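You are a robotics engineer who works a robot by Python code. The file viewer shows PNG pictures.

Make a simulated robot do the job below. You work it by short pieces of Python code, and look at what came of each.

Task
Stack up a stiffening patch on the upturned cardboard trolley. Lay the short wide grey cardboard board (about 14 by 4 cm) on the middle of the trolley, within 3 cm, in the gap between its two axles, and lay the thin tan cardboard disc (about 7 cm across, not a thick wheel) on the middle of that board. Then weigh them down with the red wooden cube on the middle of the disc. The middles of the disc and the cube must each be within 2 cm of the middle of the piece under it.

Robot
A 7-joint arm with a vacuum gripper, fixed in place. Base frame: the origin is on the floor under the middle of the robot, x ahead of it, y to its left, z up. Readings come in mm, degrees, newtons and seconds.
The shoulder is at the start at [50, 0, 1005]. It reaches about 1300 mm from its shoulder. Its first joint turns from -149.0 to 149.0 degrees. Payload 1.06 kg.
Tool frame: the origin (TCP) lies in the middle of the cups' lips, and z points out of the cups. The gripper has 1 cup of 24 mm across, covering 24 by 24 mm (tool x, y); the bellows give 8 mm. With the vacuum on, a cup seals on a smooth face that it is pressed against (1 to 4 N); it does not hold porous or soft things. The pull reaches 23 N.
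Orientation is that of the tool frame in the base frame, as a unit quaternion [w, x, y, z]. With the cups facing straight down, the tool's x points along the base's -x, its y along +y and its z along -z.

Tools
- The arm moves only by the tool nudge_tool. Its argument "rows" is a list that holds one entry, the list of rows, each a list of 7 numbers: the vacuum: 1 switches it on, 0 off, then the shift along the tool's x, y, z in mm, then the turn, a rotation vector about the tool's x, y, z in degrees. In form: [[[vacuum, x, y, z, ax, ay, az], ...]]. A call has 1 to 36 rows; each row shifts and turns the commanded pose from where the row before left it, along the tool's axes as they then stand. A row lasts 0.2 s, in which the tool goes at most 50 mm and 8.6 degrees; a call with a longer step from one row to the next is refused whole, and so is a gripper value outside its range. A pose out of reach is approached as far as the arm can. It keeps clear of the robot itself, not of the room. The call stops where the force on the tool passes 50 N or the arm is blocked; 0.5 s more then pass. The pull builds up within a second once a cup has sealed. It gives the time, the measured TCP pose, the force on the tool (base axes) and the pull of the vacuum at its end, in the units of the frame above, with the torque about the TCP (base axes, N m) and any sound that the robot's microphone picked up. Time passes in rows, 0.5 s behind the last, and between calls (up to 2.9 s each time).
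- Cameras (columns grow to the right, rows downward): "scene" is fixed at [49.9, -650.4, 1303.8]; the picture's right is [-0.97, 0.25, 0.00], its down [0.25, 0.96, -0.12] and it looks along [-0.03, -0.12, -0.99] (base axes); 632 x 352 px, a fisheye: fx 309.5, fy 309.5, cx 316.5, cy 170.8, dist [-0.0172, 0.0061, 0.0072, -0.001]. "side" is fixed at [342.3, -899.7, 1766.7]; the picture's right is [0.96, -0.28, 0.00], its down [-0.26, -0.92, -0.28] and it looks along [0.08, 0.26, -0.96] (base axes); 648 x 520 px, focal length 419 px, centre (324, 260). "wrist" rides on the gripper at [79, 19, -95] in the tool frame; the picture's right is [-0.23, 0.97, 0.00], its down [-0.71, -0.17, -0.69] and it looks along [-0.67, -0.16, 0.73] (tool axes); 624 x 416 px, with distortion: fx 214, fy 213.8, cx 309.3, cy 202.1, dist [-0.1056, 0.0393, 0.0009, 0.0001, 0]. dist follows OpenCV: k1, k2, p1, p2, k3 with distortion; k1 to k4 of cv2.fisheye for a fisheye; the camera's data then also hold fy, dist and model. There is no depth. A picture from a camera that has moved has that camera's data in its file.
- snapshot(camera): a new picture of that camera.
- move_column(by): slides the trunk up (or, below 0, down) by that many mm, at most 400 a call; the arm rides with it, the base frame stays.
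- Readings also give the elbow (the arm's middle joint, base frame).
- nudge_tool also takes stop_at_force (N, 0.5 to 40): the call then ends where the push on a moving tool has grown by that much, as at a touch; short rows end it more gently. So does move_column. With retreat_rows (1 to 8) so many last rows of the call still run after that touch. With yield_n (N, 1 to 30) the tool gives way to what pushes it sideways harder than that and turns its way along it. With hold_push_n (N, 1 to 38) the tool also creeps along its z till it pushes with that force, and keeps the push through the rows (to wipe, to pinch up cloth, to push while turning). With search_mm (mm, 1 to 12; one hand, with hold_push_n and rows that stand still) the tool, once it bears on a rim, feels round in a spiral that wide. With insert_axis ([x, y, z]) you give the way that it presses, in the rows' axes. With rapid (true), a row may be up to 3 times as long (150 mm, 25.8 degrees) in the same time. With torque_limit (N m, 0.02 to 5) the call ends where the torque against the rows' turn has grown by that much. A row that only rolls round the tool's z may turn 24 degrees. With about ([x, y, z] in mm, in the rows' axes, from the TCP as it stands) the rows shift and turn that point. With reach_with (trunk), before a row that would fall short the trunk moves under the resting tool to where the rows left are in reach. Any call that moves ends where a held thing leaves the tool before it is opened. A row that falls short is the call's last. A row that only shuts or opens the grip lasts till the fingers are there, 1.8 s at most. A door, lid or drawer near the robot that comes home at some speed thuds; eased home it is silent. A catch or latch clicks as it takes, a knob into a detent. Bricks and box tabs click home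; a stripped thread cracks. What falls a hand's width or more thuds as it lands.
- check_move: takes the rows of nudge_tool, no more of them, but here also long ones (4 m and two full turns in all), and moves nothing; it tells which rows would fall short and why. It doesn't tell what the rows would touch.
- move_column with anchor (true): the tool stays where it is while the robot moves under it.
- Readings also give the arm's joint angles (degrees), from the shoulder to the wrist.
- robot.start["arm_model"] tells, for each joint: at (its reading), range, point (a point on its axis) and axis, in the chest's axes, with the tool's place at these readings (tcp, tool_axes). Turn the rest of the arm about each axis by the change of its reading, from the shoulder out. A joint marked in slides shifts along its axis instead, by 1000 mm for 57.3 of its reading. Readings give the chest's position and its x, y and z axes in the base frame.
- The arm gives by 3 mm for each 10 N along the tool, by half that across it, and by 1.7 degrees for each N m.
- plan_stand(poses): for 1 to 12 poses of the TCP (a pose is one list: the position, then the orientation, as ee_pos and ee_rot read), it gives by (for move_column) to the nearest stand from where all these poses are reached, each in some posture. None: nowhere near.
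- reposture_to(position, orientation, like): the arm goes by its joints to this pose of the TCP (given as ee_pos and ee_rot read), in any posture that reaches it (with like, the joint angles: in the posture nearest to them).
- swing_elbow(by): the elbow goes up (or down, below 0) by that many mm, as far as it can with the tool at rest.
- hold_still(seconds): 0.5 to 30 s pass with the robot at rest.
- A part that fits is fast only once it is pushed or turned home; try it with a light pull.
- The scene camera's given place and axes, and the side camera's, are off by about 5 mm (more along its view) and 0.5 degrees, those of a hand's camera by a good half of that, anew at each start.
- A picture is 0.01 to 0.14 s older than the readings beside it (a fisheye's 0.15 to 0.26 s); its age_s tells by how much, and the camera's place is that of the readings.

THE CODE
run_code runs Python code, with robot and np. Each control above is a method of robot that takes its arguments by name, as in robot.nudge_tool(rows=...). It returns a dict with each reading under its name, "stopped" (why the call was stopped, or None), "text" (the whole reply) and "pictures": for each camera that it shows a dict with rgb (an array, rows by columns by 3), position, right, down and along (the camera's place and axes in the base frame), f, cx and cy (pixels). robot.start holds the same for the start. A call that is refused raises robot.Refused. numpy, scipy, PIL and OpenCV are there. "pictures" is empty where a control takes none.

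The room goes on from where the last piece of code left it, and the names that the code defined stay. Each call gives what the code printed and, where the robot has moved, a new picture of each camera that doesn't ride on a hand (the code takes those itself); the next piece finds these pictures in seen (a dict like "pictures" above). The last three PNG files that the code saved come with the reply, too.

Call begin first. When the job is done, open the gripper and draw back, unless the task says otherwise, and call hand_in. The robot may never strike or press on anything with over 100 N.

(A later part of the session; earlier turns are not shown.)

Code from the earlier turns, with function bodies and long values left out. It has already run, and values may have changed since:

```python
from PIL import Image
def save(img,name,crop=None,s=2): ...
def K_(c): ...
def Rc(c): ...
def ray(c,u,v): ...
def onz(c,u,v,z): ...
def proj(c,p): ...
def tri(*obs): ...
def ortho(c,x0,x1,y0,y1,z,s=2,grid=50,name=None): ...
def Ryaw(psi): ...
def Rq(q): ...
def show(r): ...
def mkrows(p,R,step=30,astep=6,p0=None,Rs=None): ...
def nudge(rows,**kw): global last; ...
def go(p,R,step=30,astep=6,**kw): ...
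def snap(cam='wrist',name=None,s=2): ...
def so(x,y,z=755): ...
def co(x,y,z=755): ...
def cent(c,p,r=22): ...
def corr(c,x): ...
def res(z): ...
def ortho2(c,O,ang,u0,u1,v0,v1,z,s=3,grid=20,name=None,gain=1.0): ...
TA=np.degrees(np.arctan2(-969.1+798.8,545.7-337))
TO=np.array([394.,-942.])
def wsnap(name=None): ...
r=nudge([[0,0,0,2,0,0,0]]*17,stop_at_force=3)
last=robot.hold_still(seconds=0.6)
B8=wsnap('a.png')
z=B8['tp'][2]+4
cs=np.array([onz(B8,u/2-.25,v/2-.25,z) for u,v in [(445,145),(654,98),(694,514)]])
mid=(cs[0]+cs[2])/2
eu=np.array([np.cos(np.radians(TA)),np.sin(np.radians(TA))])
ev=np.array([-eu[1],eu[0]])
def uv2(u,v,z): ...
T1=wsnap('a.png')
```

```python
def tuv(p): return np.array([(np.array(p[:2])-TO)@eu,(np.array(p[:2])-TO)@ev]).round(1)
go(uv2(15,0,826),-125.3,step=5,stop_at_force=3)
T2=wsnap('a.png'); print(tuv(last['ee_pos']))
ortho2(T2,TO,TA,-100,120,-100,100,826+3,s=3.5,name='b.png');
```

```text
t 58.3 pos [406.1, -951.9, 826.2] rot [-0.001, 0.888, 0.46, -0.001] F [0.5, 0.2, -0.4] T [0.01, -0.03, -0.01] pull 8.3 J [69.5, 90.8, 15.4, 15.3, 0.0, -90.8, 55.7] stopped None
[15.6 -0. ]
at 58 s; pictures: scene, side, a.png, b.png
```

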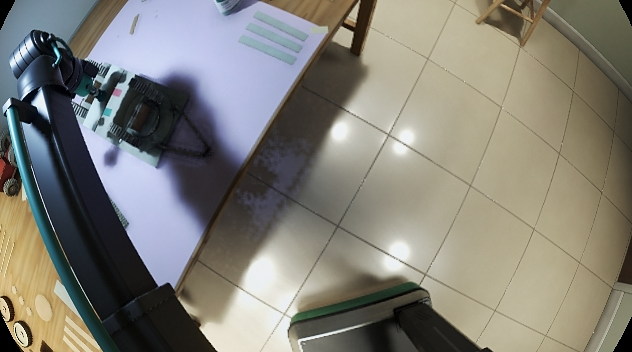

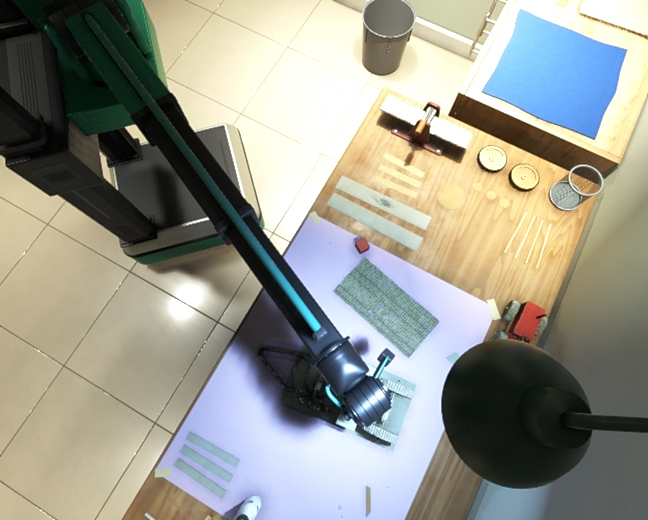

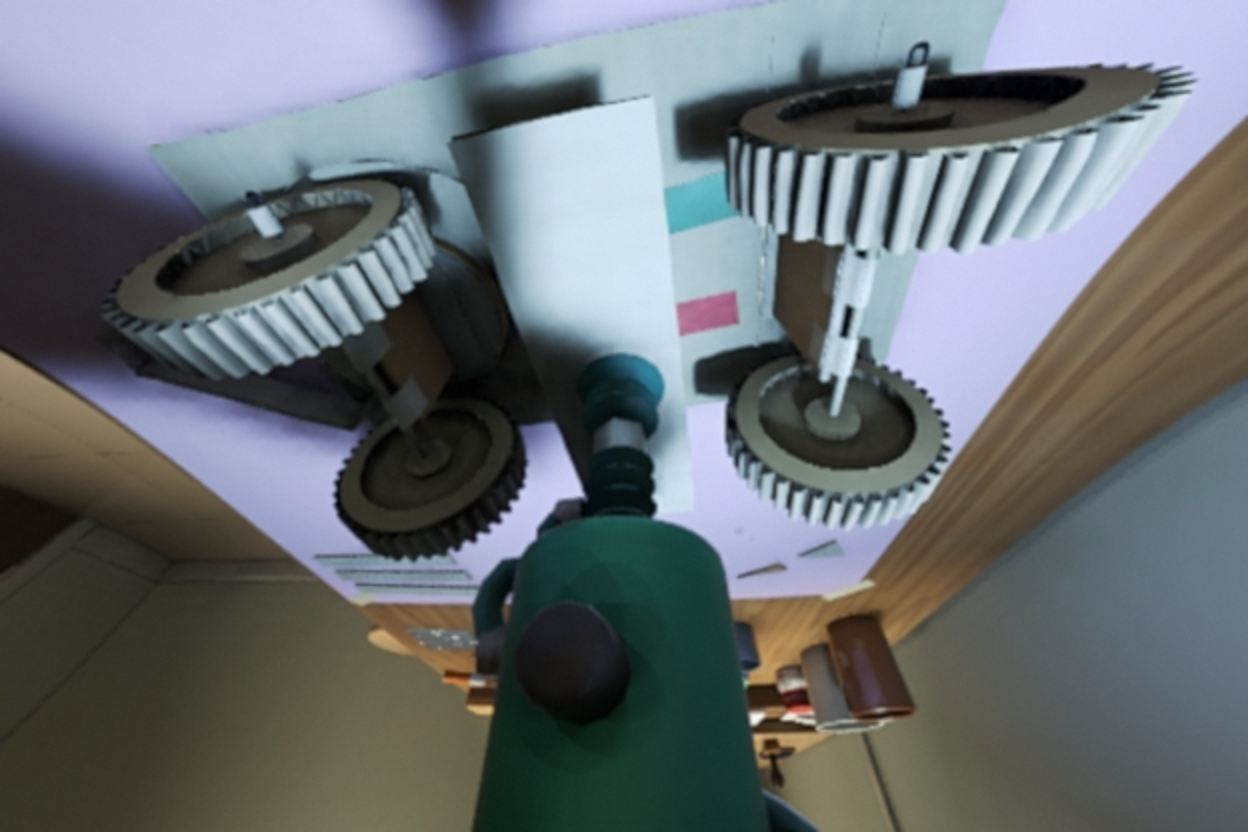

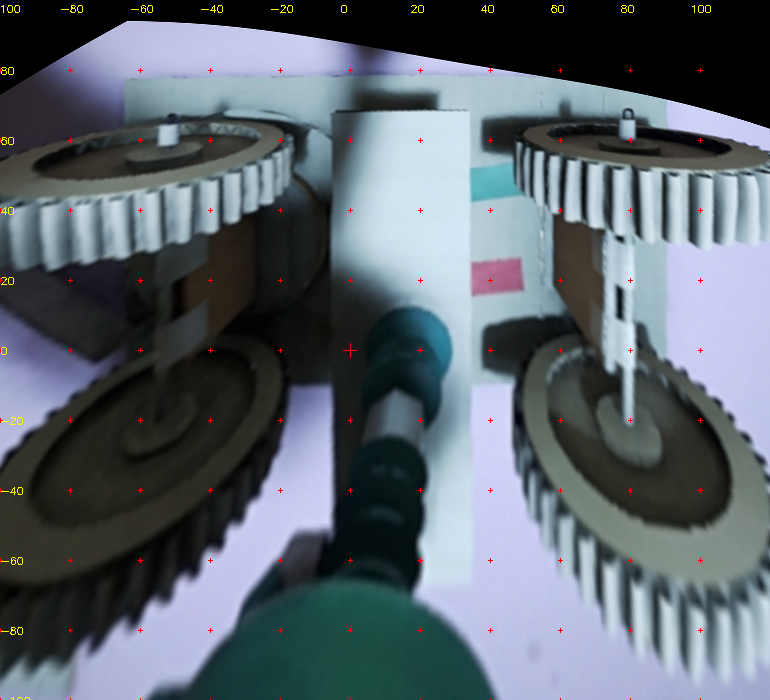

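```python
go(uv2(15.5,0,778),-125.3,step=4,stop_at_force=2.5)
T3=wsnap('a.png'); print(tuv(last['ee_pos']))
ortho2(T3,TO,TA,-100,120,-100,100,759,s=4,name='b.png');
s=snap('scene'); save(s['rgb'],'c.png',(30,30,200,180),6)
```

```text
t 61.3 pos [407.1, -950.8, 778.6] rot [0.0, 0.888, 0.46, -0.001] F [0.2, 0.5, -0.2] T [0.02, 0.02, -0.02] pull 8.5 J [69.5, 88.2, 15.4, 15.3, 0.0, -88.0, 55.7] stopped None
[15.7  1.5]
at 61 s; pictures: scene, side, a.png, b.png, c.png
```

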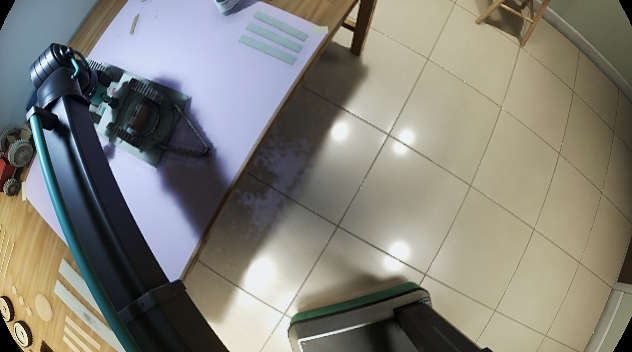

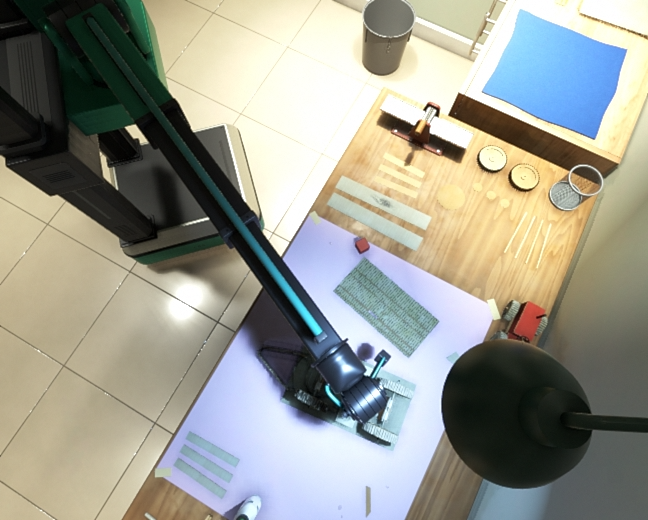

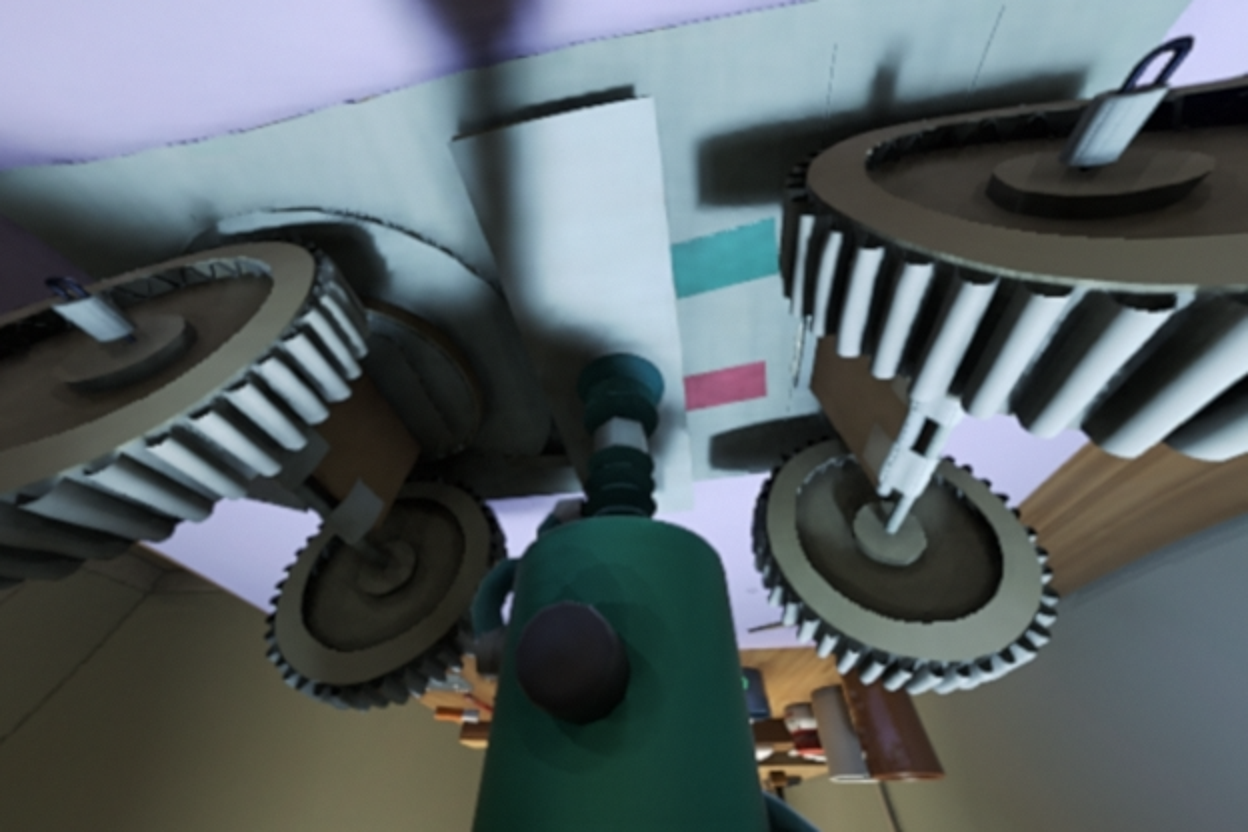

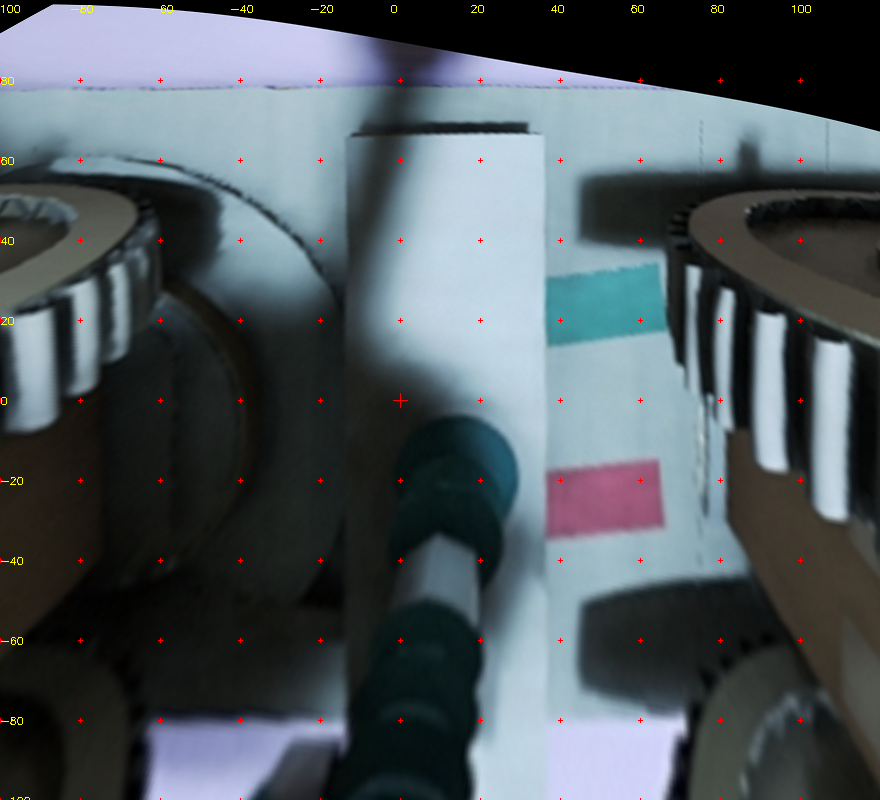

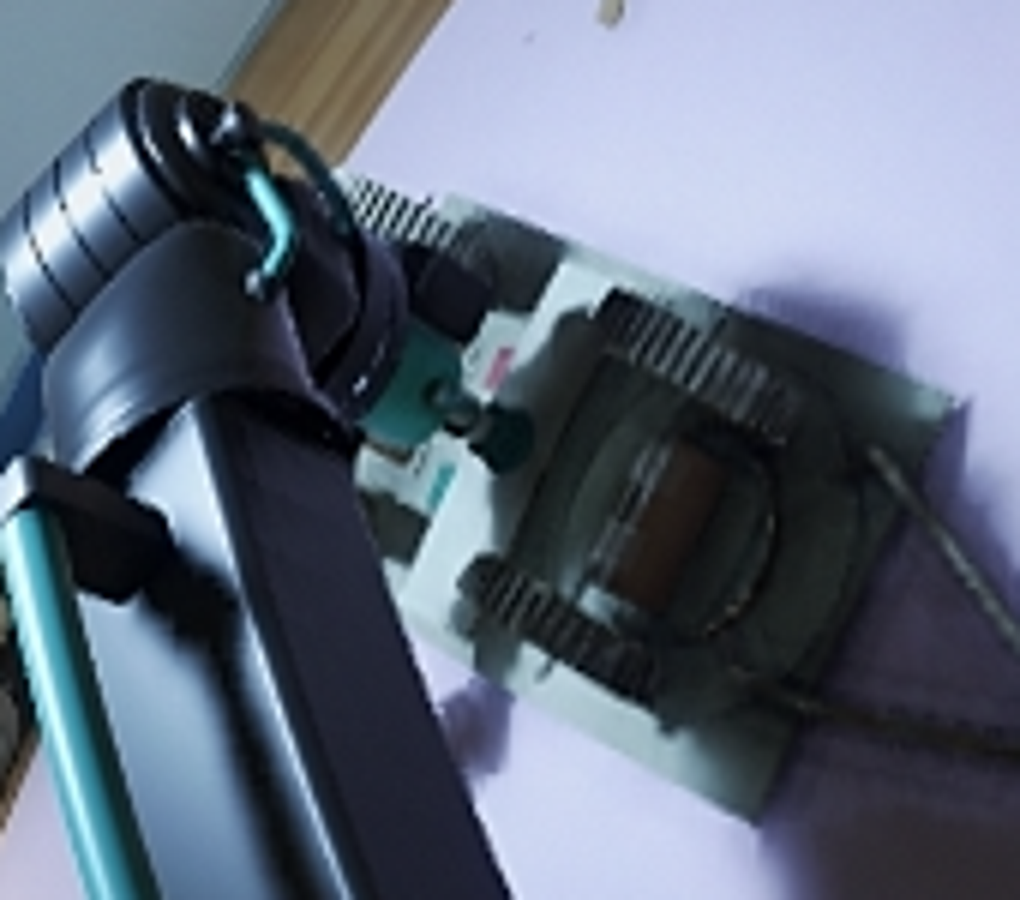

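```python
go(uv2(15.5,0,754),-125.3,step=1.2,stop_at_force=2.0)
last=robot.hold_still(seconds=0.6); show(last)
T4=wsnap('a.png'); print(tuv(last['ee_pos']))
ortho2(T4,TO,TA,-100,120,-100,100,764,s=4,name='b.png');
```

```text
t 65.1 pos [405.3, -952.7, 760.9] rot [0.0, 0.888, 0.46, 0.0] F [-0.6, -0.1, 1.1] T [0.01, -0.01, 0.05] pull 8.3 J [69.5, 87.1, 15.5, 15.3, 0.0, -87.1, 55.7] stopped stopped in row 17: the force on the tool changed by as much as was asked; the commanded pose now lies on the row's line, as far along as the tool got
t 65.7 pos [405.3, -952.7, 760.9] rot [0.0, 0.888, 0.46, 0.0] F [-0.4, -0.7, 0.1] T [0.03, -0.03, 0.01] pull 8.2 J [69.5, 87.1, 15.5, 15.3, 0.0, -87.1, 55.7] stopped None
[15.5 -1.1]
at 66 s; pictures: scene, side, a.png, b.png
```

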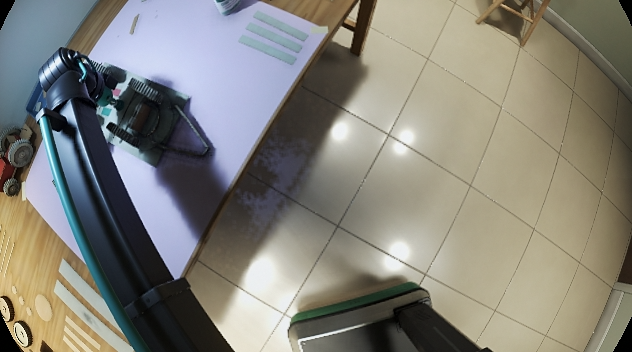

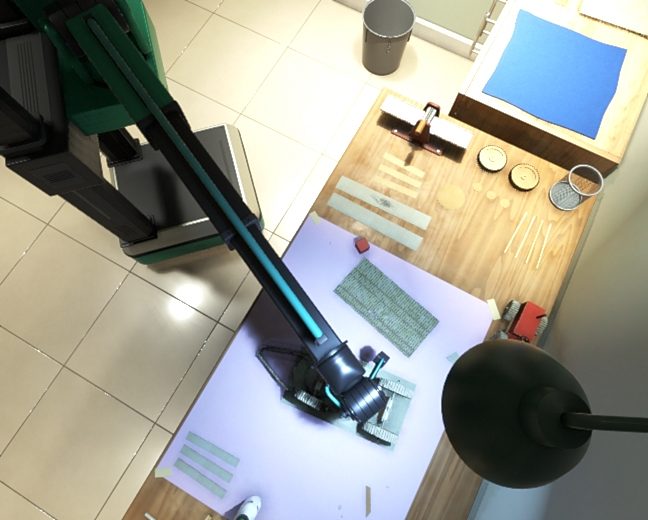

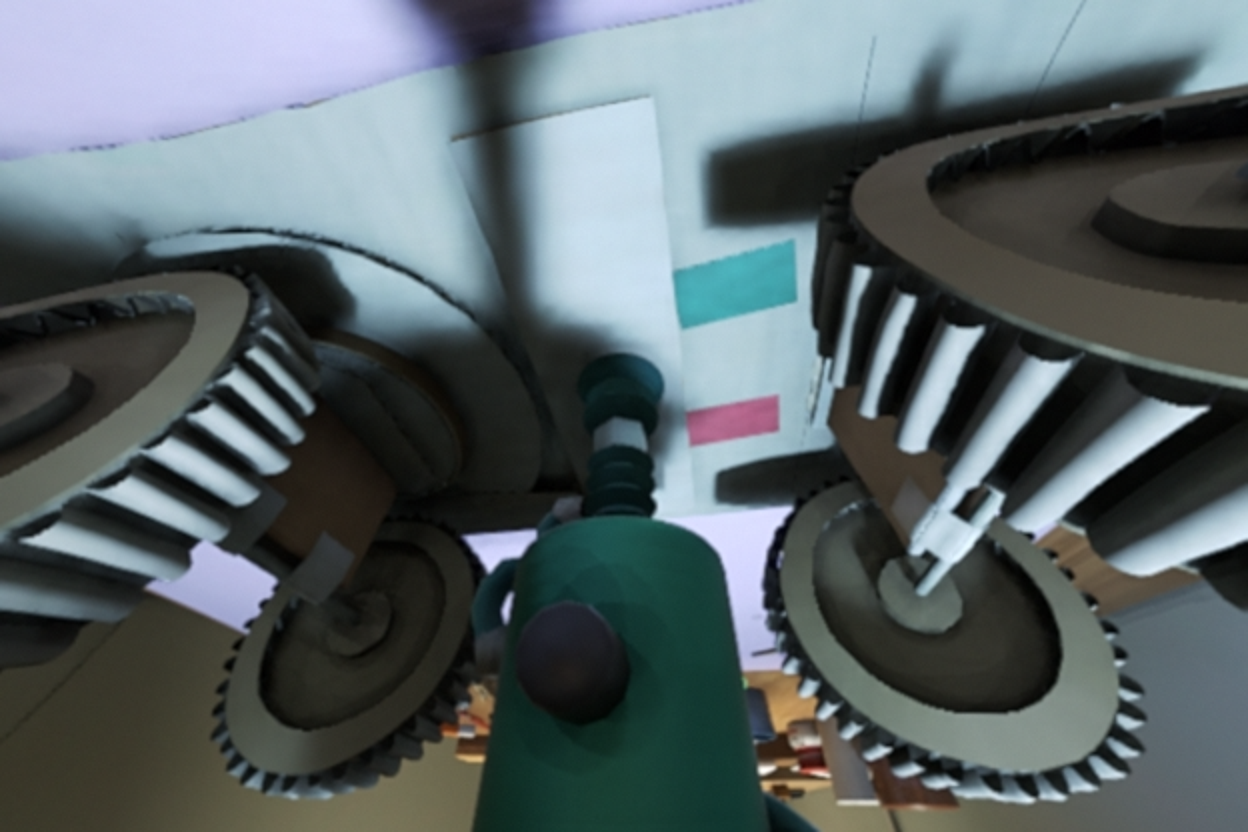

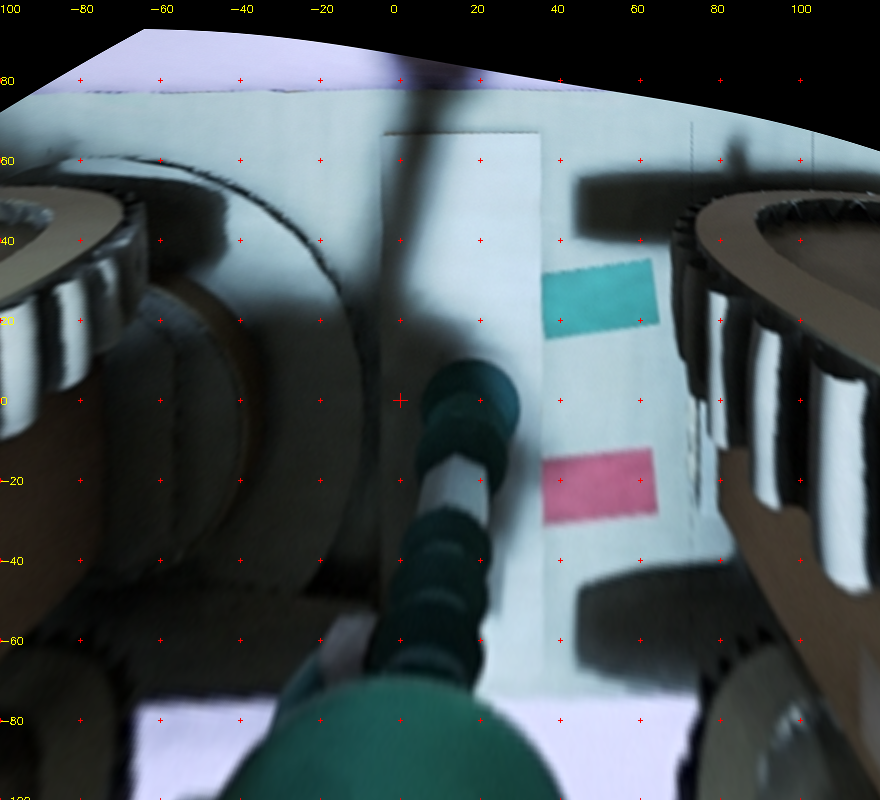

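```python
nudge([[1,0,0,0.5,0,0,0]]*2+[[1,0,0,0,0,0,0]]*4)
```

```text
t 67.0 pos [405.2, -952.7, 760.6] rot [0.0, 0.888, 0.46, 0.0] F [-0.5, 0.5, 1.6] T [0.0, -0.02, 0.0] pull 8.5 J [69.5, 87.1, 15.5, 15.3, 0.0, -87.1, 55.7] stopped None
at 67 s; pictures: scene, side
```

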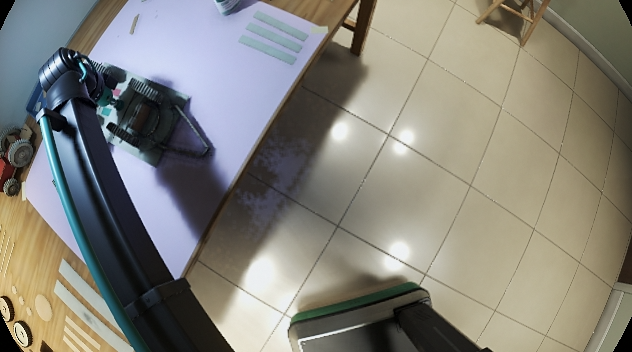

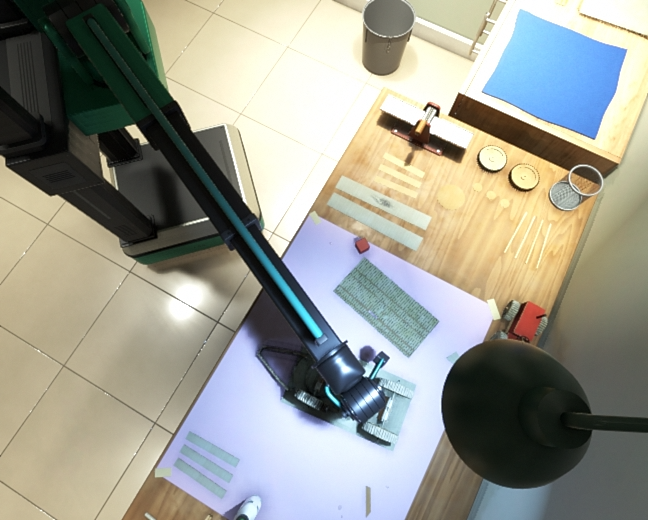

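```python
VAC=0
nudge([[0,0,0,0,0,0,0]]*6)
if last['pull']<1:
    nudge([[0,0,0,-2,0,0,0]]*6)
    T5=wsnap()
    go(uv2(15.5,0,830),-125.3,step=10)
    T6=wsnap('a.png')
    go(uv2(15.5,0,905),-125.3,step=20)
    T7=wsnap()
    Image.fromarray(np.hstack([ortho2(t,TO,TA,-50,80,-100,100,763,s=3.5,gain=1.3) for t in (T5,T6,T7)])).save('b.png')
```

```text
t 68.8 pos [405.8, -952.8, 760.1] rot [0.0, 0.888, 0.46, 0.0] F [-0.4, 0.2, 0.1] T [-0.03, 0.0, -0.02] pull 0.1 J [69.5, 87.1, 15.5, 15.3, 0.0, -87.0, 55.6] stopped None
t 70.3 pos [405.7, -953.3, 773.2] rot [0.0, 0.888, 0.46, 0.0] F [-0.5, -0.4, -0.4] T [-0.01, -0.04, 0.02] pull 0.0 J [69.5, 87.8, 15.5, 15.3, 0.0, -87.7, 55.6] stopped None
t 72.0 pos [404.7, -950.4, 830.1] rot [0.0, 0.888, 0.46, 0.0] F [0.6, 0.2, 0.1] T [-0.01, -0.01, 0.02] pull 0.1 J [69.5, 91.0, 15.4, 15.2, 0.0, -90.9, 55.7] stopped None
t 73.2 pos [405.7, -952.2, 904.8] rot [0.0, 0.888, 0.46, 0.0] F [0.0, 0.0, 0.1] T [-0.01, 0.01, -0.01] pull 0.0 J [69.5, 95.2, 15.6, 15.4, 0.0, -95.1, 55.7] stopped None
at 73 s; pictures: scene, side, a.png, b.png
```

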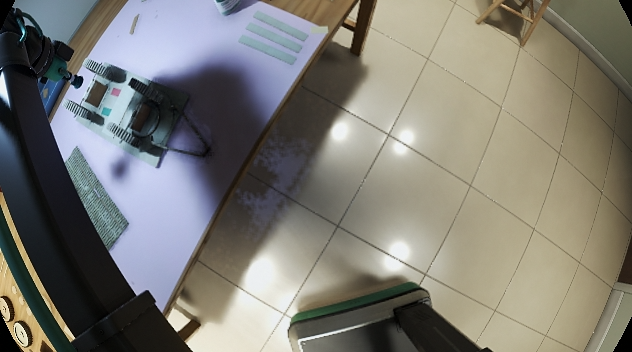

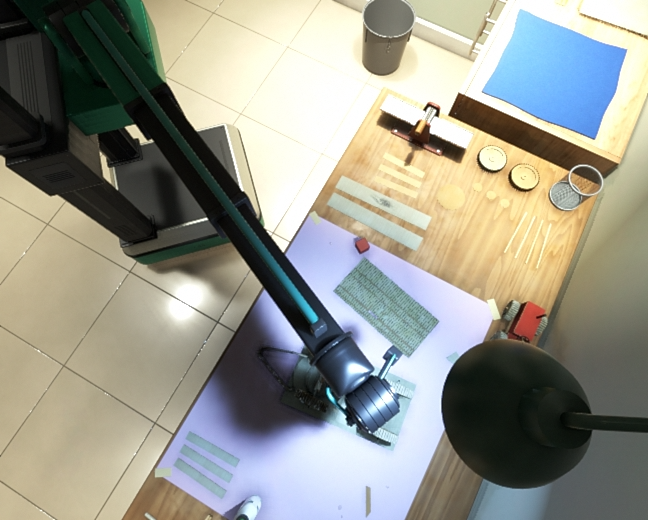

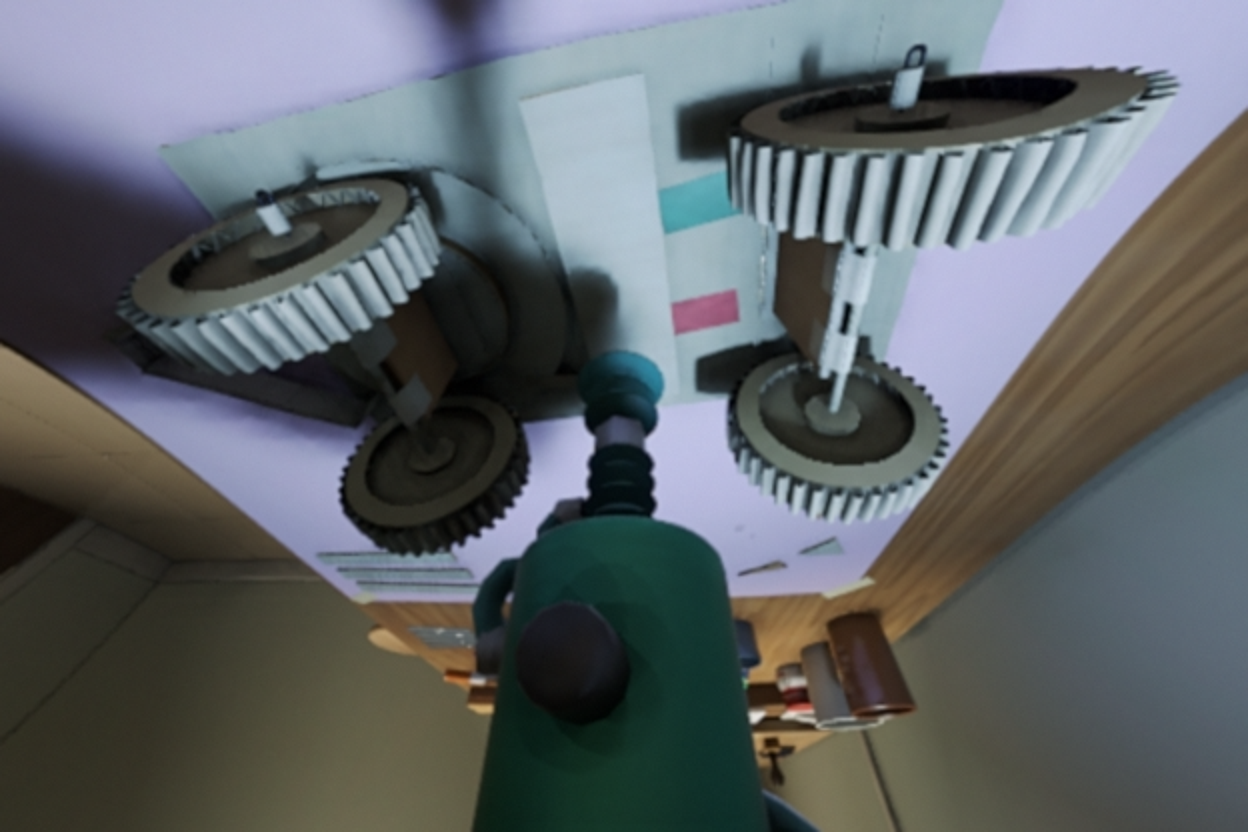

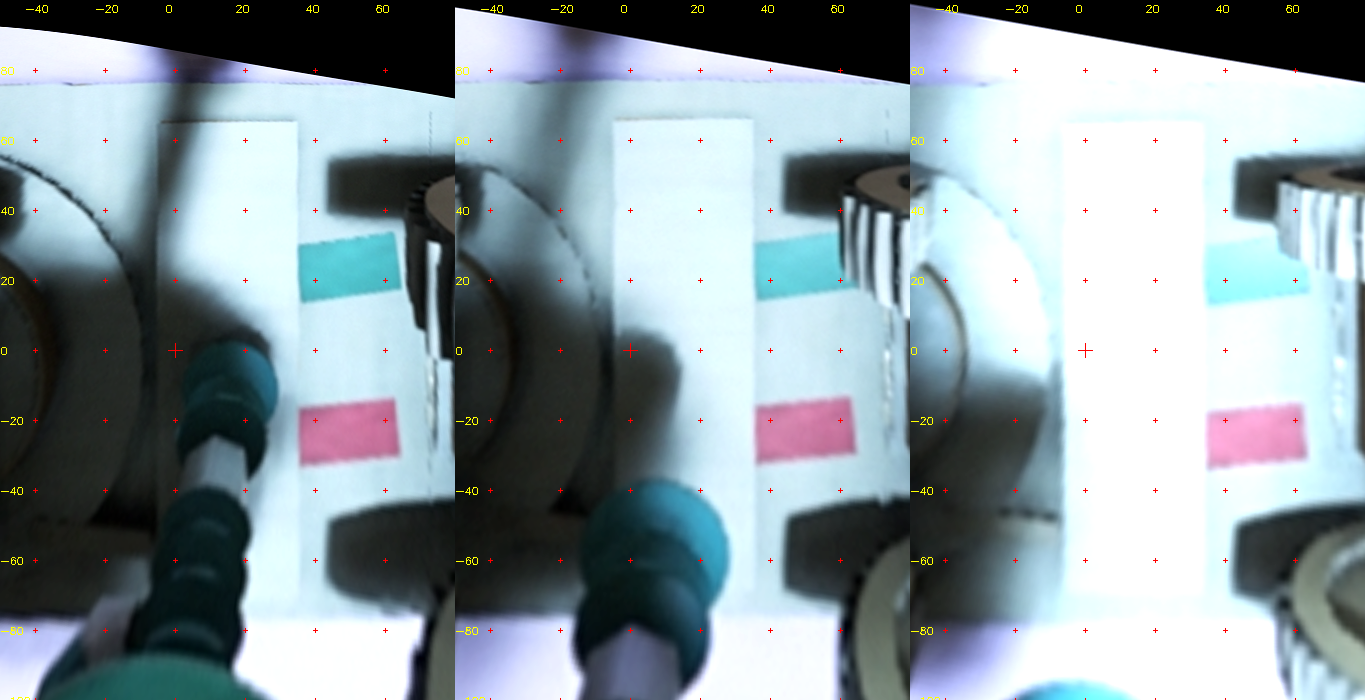

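```python
go([785,-562,905],-125.3,step=35)
D1=wsnap()
go([795,-549,785],-125.3,step=15)
nudge([[0,0,0,0,0,0,0]]*2)
D2=wsnap('a.png')
Image.fromarray(np.hstack([ortho2(t,[795,-549],0,-60,60,-60,60,753,s=5,grid=10) for t in (D1,D2)])).save('b.png')
```

```text
t 76.9 pos [788.0, -562.8, 907.2] rot [0.0, 0.888, 0.46, -0.001] F [-0.4, 0.7, 0.2] T [-0.03, -0.01, 0.03] pull 0.0 J [37.3, 95.8, 13.0, 12.9, -0.1, -95.8, 87.9] stopped None
t 79.2 pos [795.0, -550.3, 783.3] rot [0.001, 0.89, 0.457, 0.0] F [0.0, 0.3, 0.1] T [-0.04, 0.03, 0.01] pull 0.1 J [36.4, 88.2, 12.9, 12.7, 0.0, -88.1, 89.3] stopped None
t 79.7 pos [794.5, -550.6, 783.2] rot [0.001, 0.89, 0.457, 0.0] F [0.0, -0.3, 0.3] T [-0.01, -0.01, -0.01] pull 0.1 J [36.4, 88.2, 12.9, 12.7, 0.0, -88.1, 89.3] stopped None
at 80 s; pictures: scene, side, a.png, b.png
```

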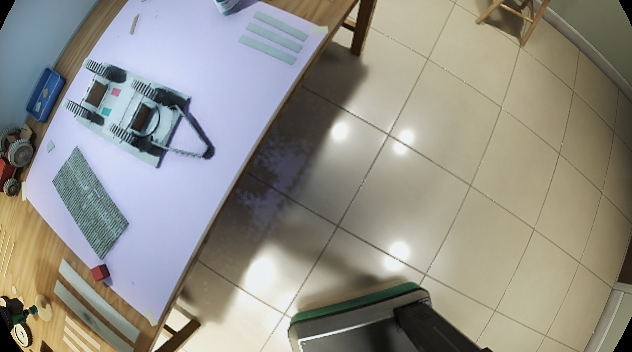

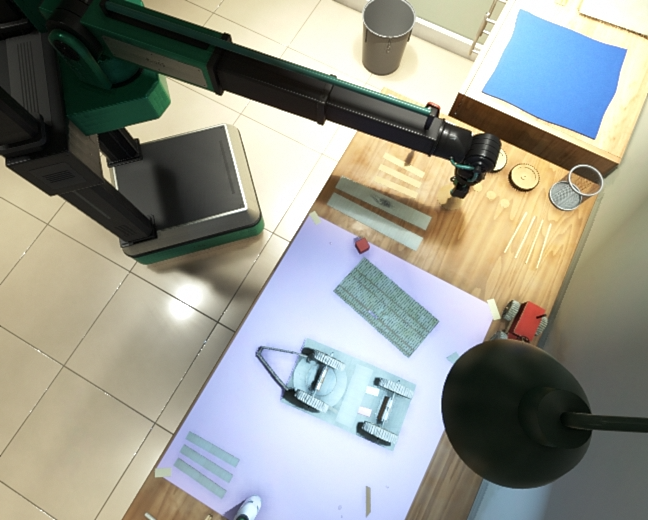

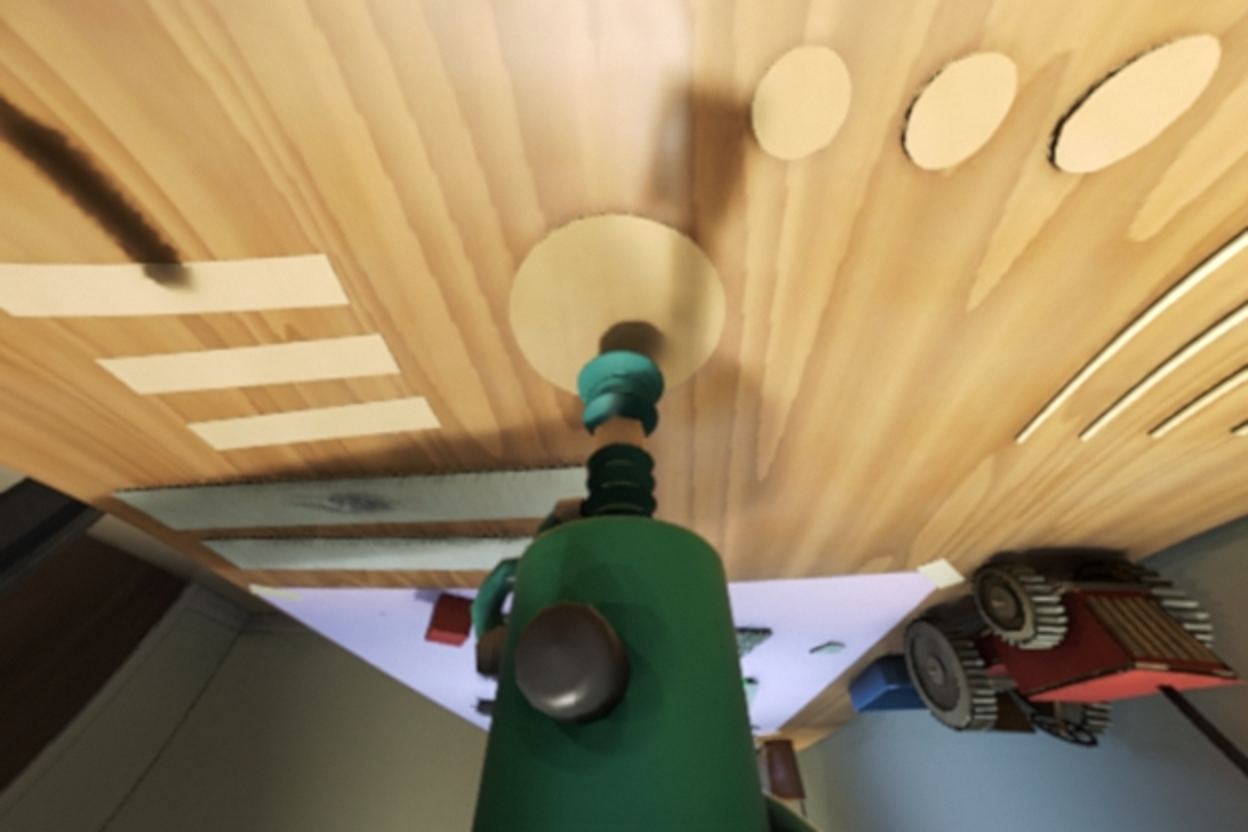

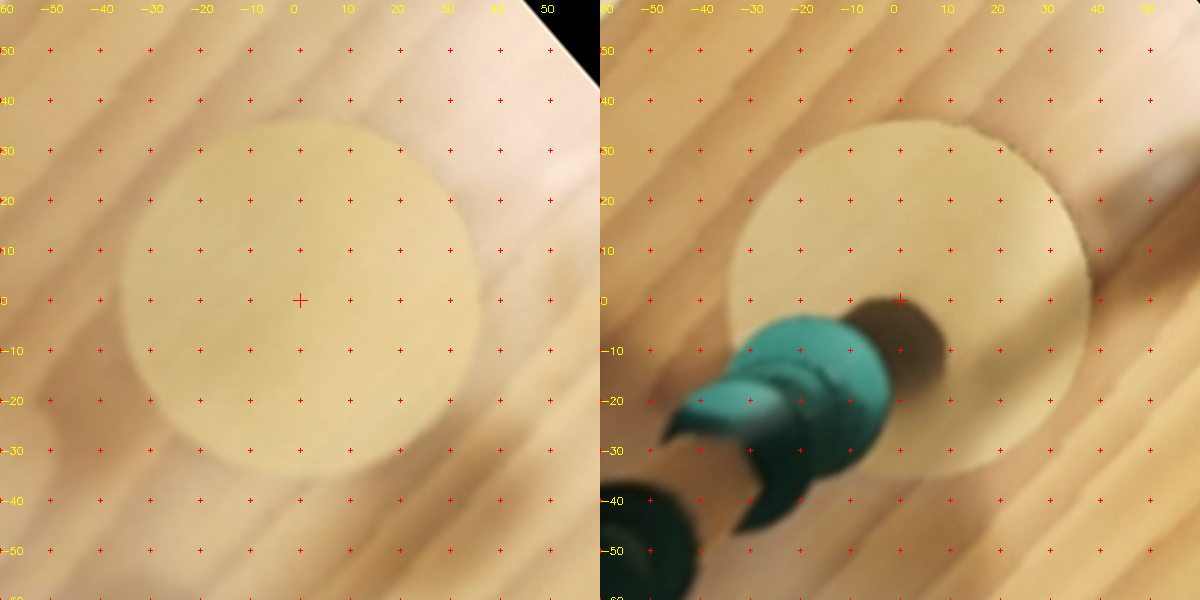

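```python
go([796.3,-549,762],-125.3,step=5)
go([796.3,-549,745],-125.3,step=1.5,stop_at_force=3)
VAC=1
nudge([[1,0,0,0,0,0,0]]*6)
if last['pull']>5:
    nudge([[1,0,0,-3,0,0,0]]*4+[[1,0,0,-8,0,0,0]]*4)
D3=wsnap('a.png')
ortho2(D3,D3['tp'],TA,-60,60,-60,60,D3['tp'][2]+3.5,s=6,grid=10,name='b.png');
```

```text
t 81.2 pos [796.9, -548.8, 761.8] rot [-0.002, 0.888, 0.46, 0.004] F [0.7, 0.3, 0.1] T [0.03, 0.01, 0.0] pull 0.1 J [36.4, 86.9, 12.9, 12.8, 0.4, -87.0, 88.8] stopped None
t 84.1 pos [796.6, -548.7, 749.3] rot [0.001, 0.888, 0.46, 0.0] F [0.7, 0.2, 2.8] T [0.01, 0.01, 0.03] pull 0.0 J [36.3, 86.1, 12.9, 12.8, 0.0, -86.1, 88.9] stopped stopped in row 12: the force on the tool changed by as much as was asked; the commanded pose now lies on the row's line, as far along as the tool got
t 85.8 pos [796.6, -548.7, 749.1] rot [0.001, 0.888, 0.46, -0.001] F [0.7, -0.6, 2.4] T [0.01, 0.0, -0.01] pull 7.6 J [36.3, 86.1, 12.9, 12.8, -0.1, -86.1, 88.9] stopped None
t 87.8 pos [795.9, -548.0, 793.7] rot [0.001, 0.888, 0.46, 0.0] F [0.3, -0.1, 0.6] T [-0.01, 0.01, 0.0] pull 7.8 J [36.3, 88.8, 12.9, 12.7, 0.0, -88.8, 88.9] stopped None
at 88 s; pictures: scene, side, a.png, b.png
```

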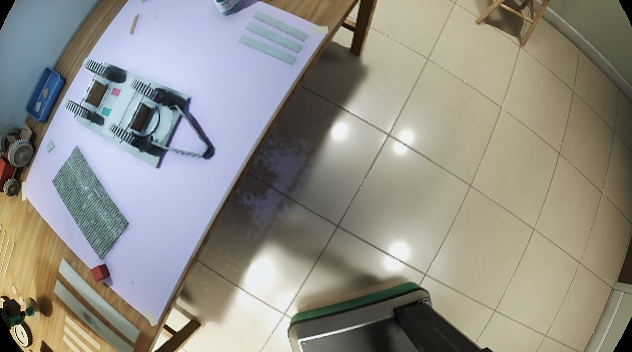

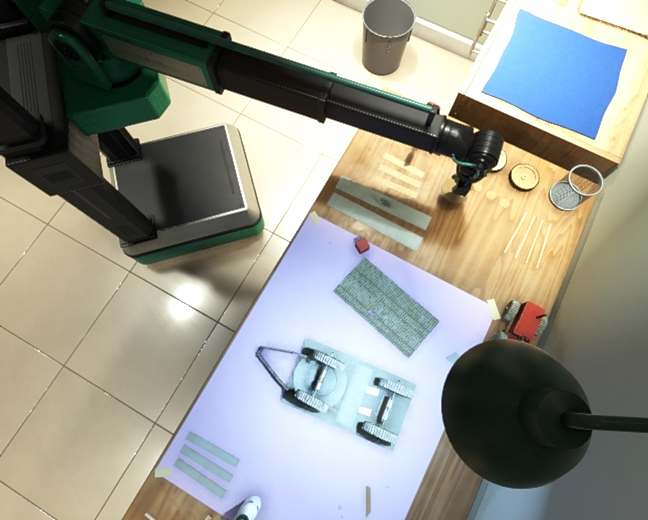

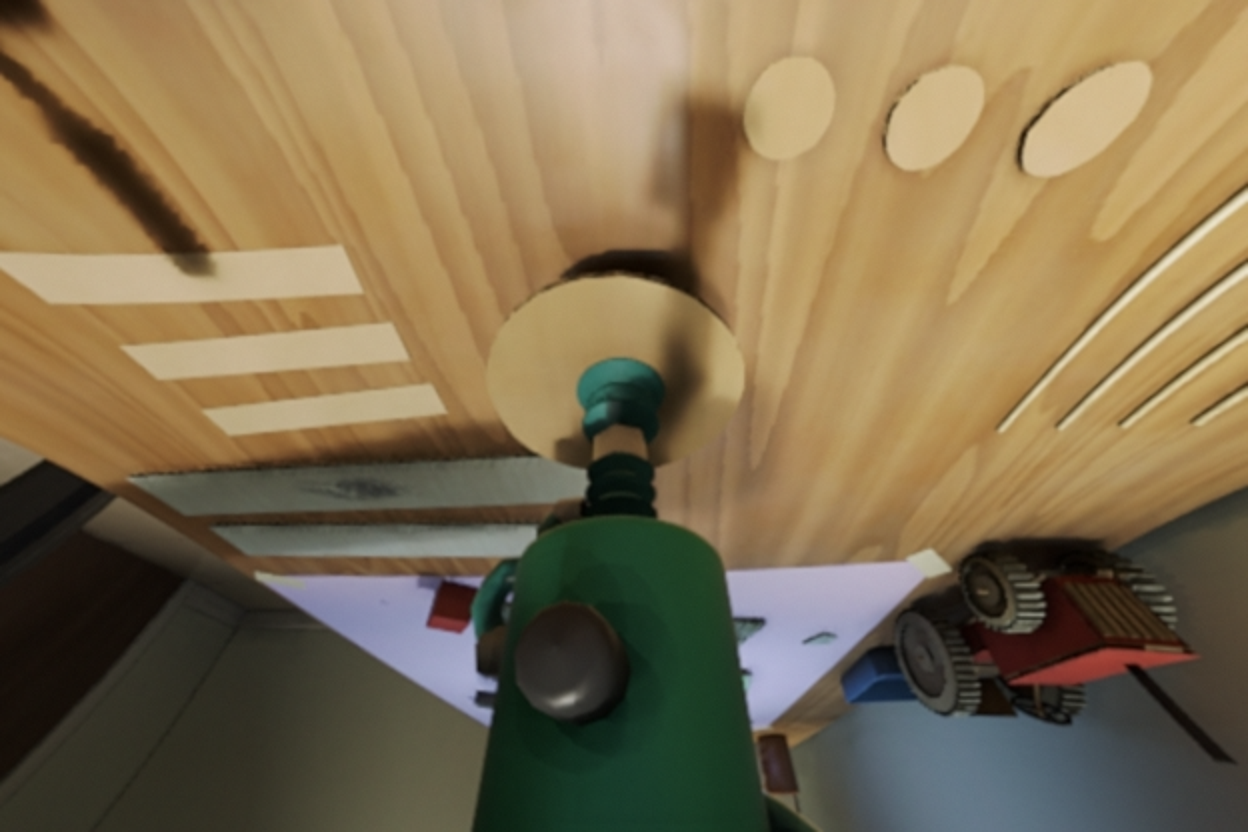

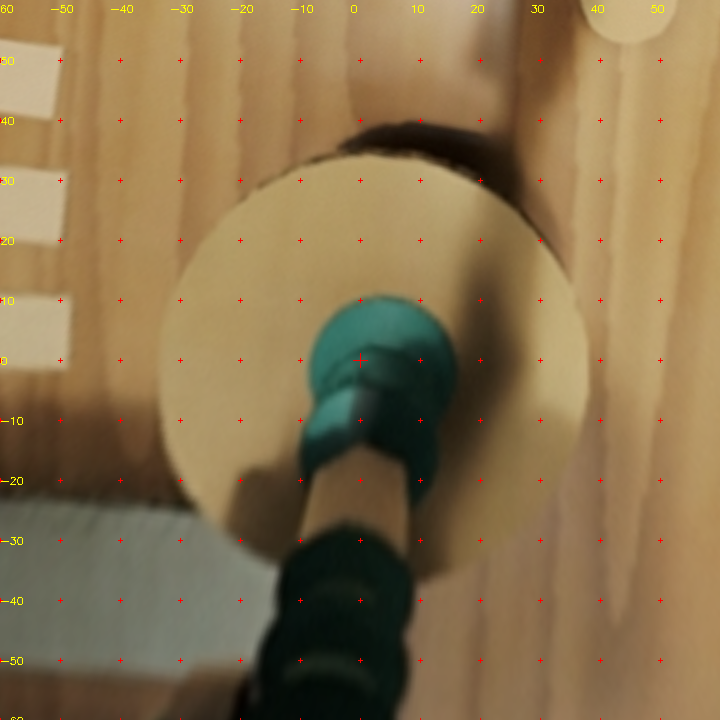

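```python
go([796,-549,905],-125.3,step=20)
go(uv2(15.5,-1,905),-125.3,step=22)
nudge([[1,0,0,0,0,0,0]]*2)
D4=wsnap('a.png'); print(tuv(last['ee_pos']))
ortho2(D4,TO,TA,-160,160,-100,100,763,s=3.5,name='b.png');
```

```text
t 89.5 pos [797.5, -549.3, 904.8] rot [0.001, 0.888, 0.46, 0.0] F [-0.6, -0.2, 0.5] T [-0.04, -0.04, 0.03] pull 8.4 J [36.3, 95.7, 13.0, 12.9, 0.0, -95.6, 88.9] stopped None
t 95.1 pos [403.0, -951.1, 904.5] rot [0.001, 0.888, 0.46, 0.0] F [-0.4, 0.0, 0.3] T [-0.02, -0.02, 0.01] pull 7.6 J [69.7, 95.2, 15.5, 15.4, 0.0, -95.1, 55.5] stopped None
t 95.5 pos [403.0, -950.9, 904.6] rot [0.001, 0.888, 0.46, 0.0] F [0.5, -0.9, 0.4] T [0.01, 0.03, 0.01] pull 8.1 J [69.6, 95.2, 15.5, 15.4, 0.0, -95.1, 55.5] stopped None
[12.6 -1.2]
at 96 s; pictures: scene, side, a.png, b.png
```

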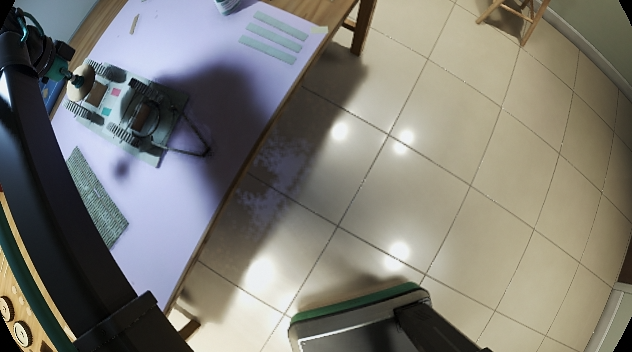

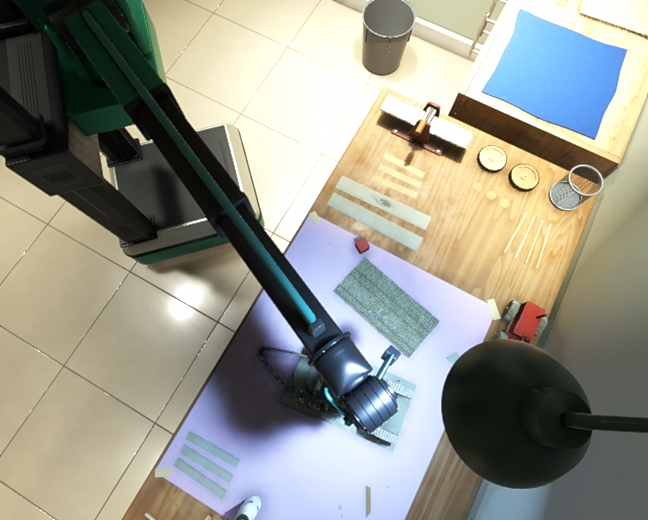

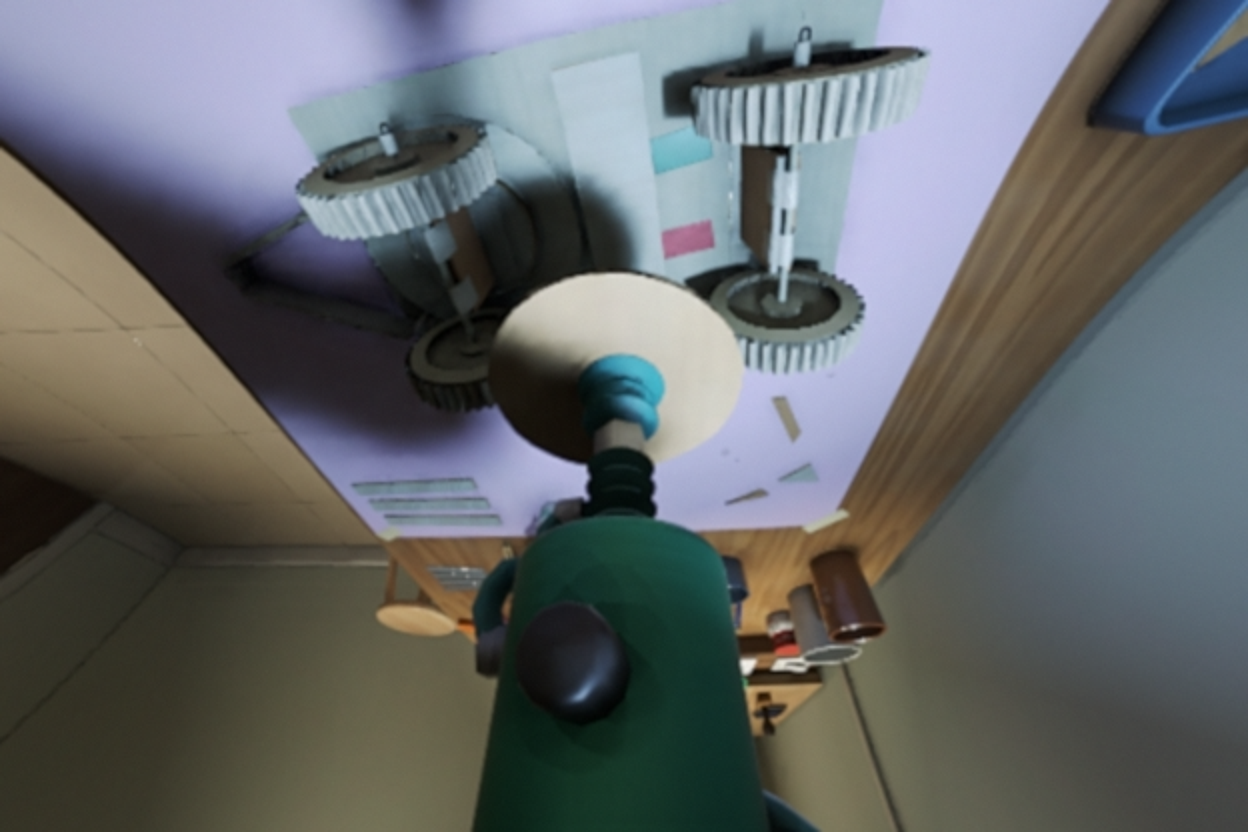

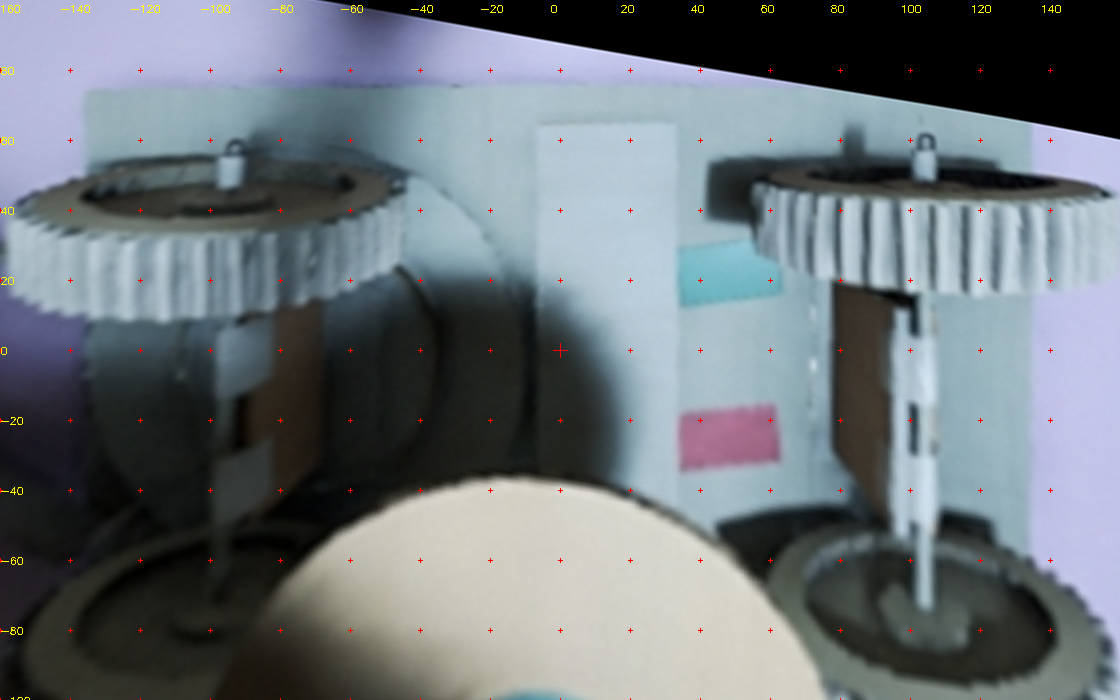

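```python
go(uv2(15.5,-1,865),-125.3,step=12)
r=go(uv2(15.5,-1,776),-125.3,step=5,stop_at_force=2.5)
D5=wsnap('a.png'); print(tuv(last['ee_pos']))
Image.fromarray(np.hstack([ortho2(D5,TO,TA,-60,90,-90,90,z,s=4,grid=10) for z in (763,last['ee_pos'][2]+2.5)])).save('b.png')
```

```text
t 96.8 pos [405.9, -953.1, 864.3] rot [0.001, 0.888, 0.46, 0.0] F [0.4, -0.8, 0.8] T [0.0, 0.02, 0.0] pull 8.0 J [69.5, 93.0, 15.5, 15.4, 0.0, -92.9, 55.7] stopped None
t 100.8 pos [405.8, -954.0, 777.1] rot [-0.001, 0.889, 0.458, -0.002] F [-0.7, 0.0, -0.4] T [0.0, -0.03, 0.01] pull 7.8 J [69.5, 88.0, 15.5, 15.4, -0.2, -88.1, 56.0] stopped None
[16.7 -1.8]
at 101 s; pictures: scene, side, a.png, b.png
```

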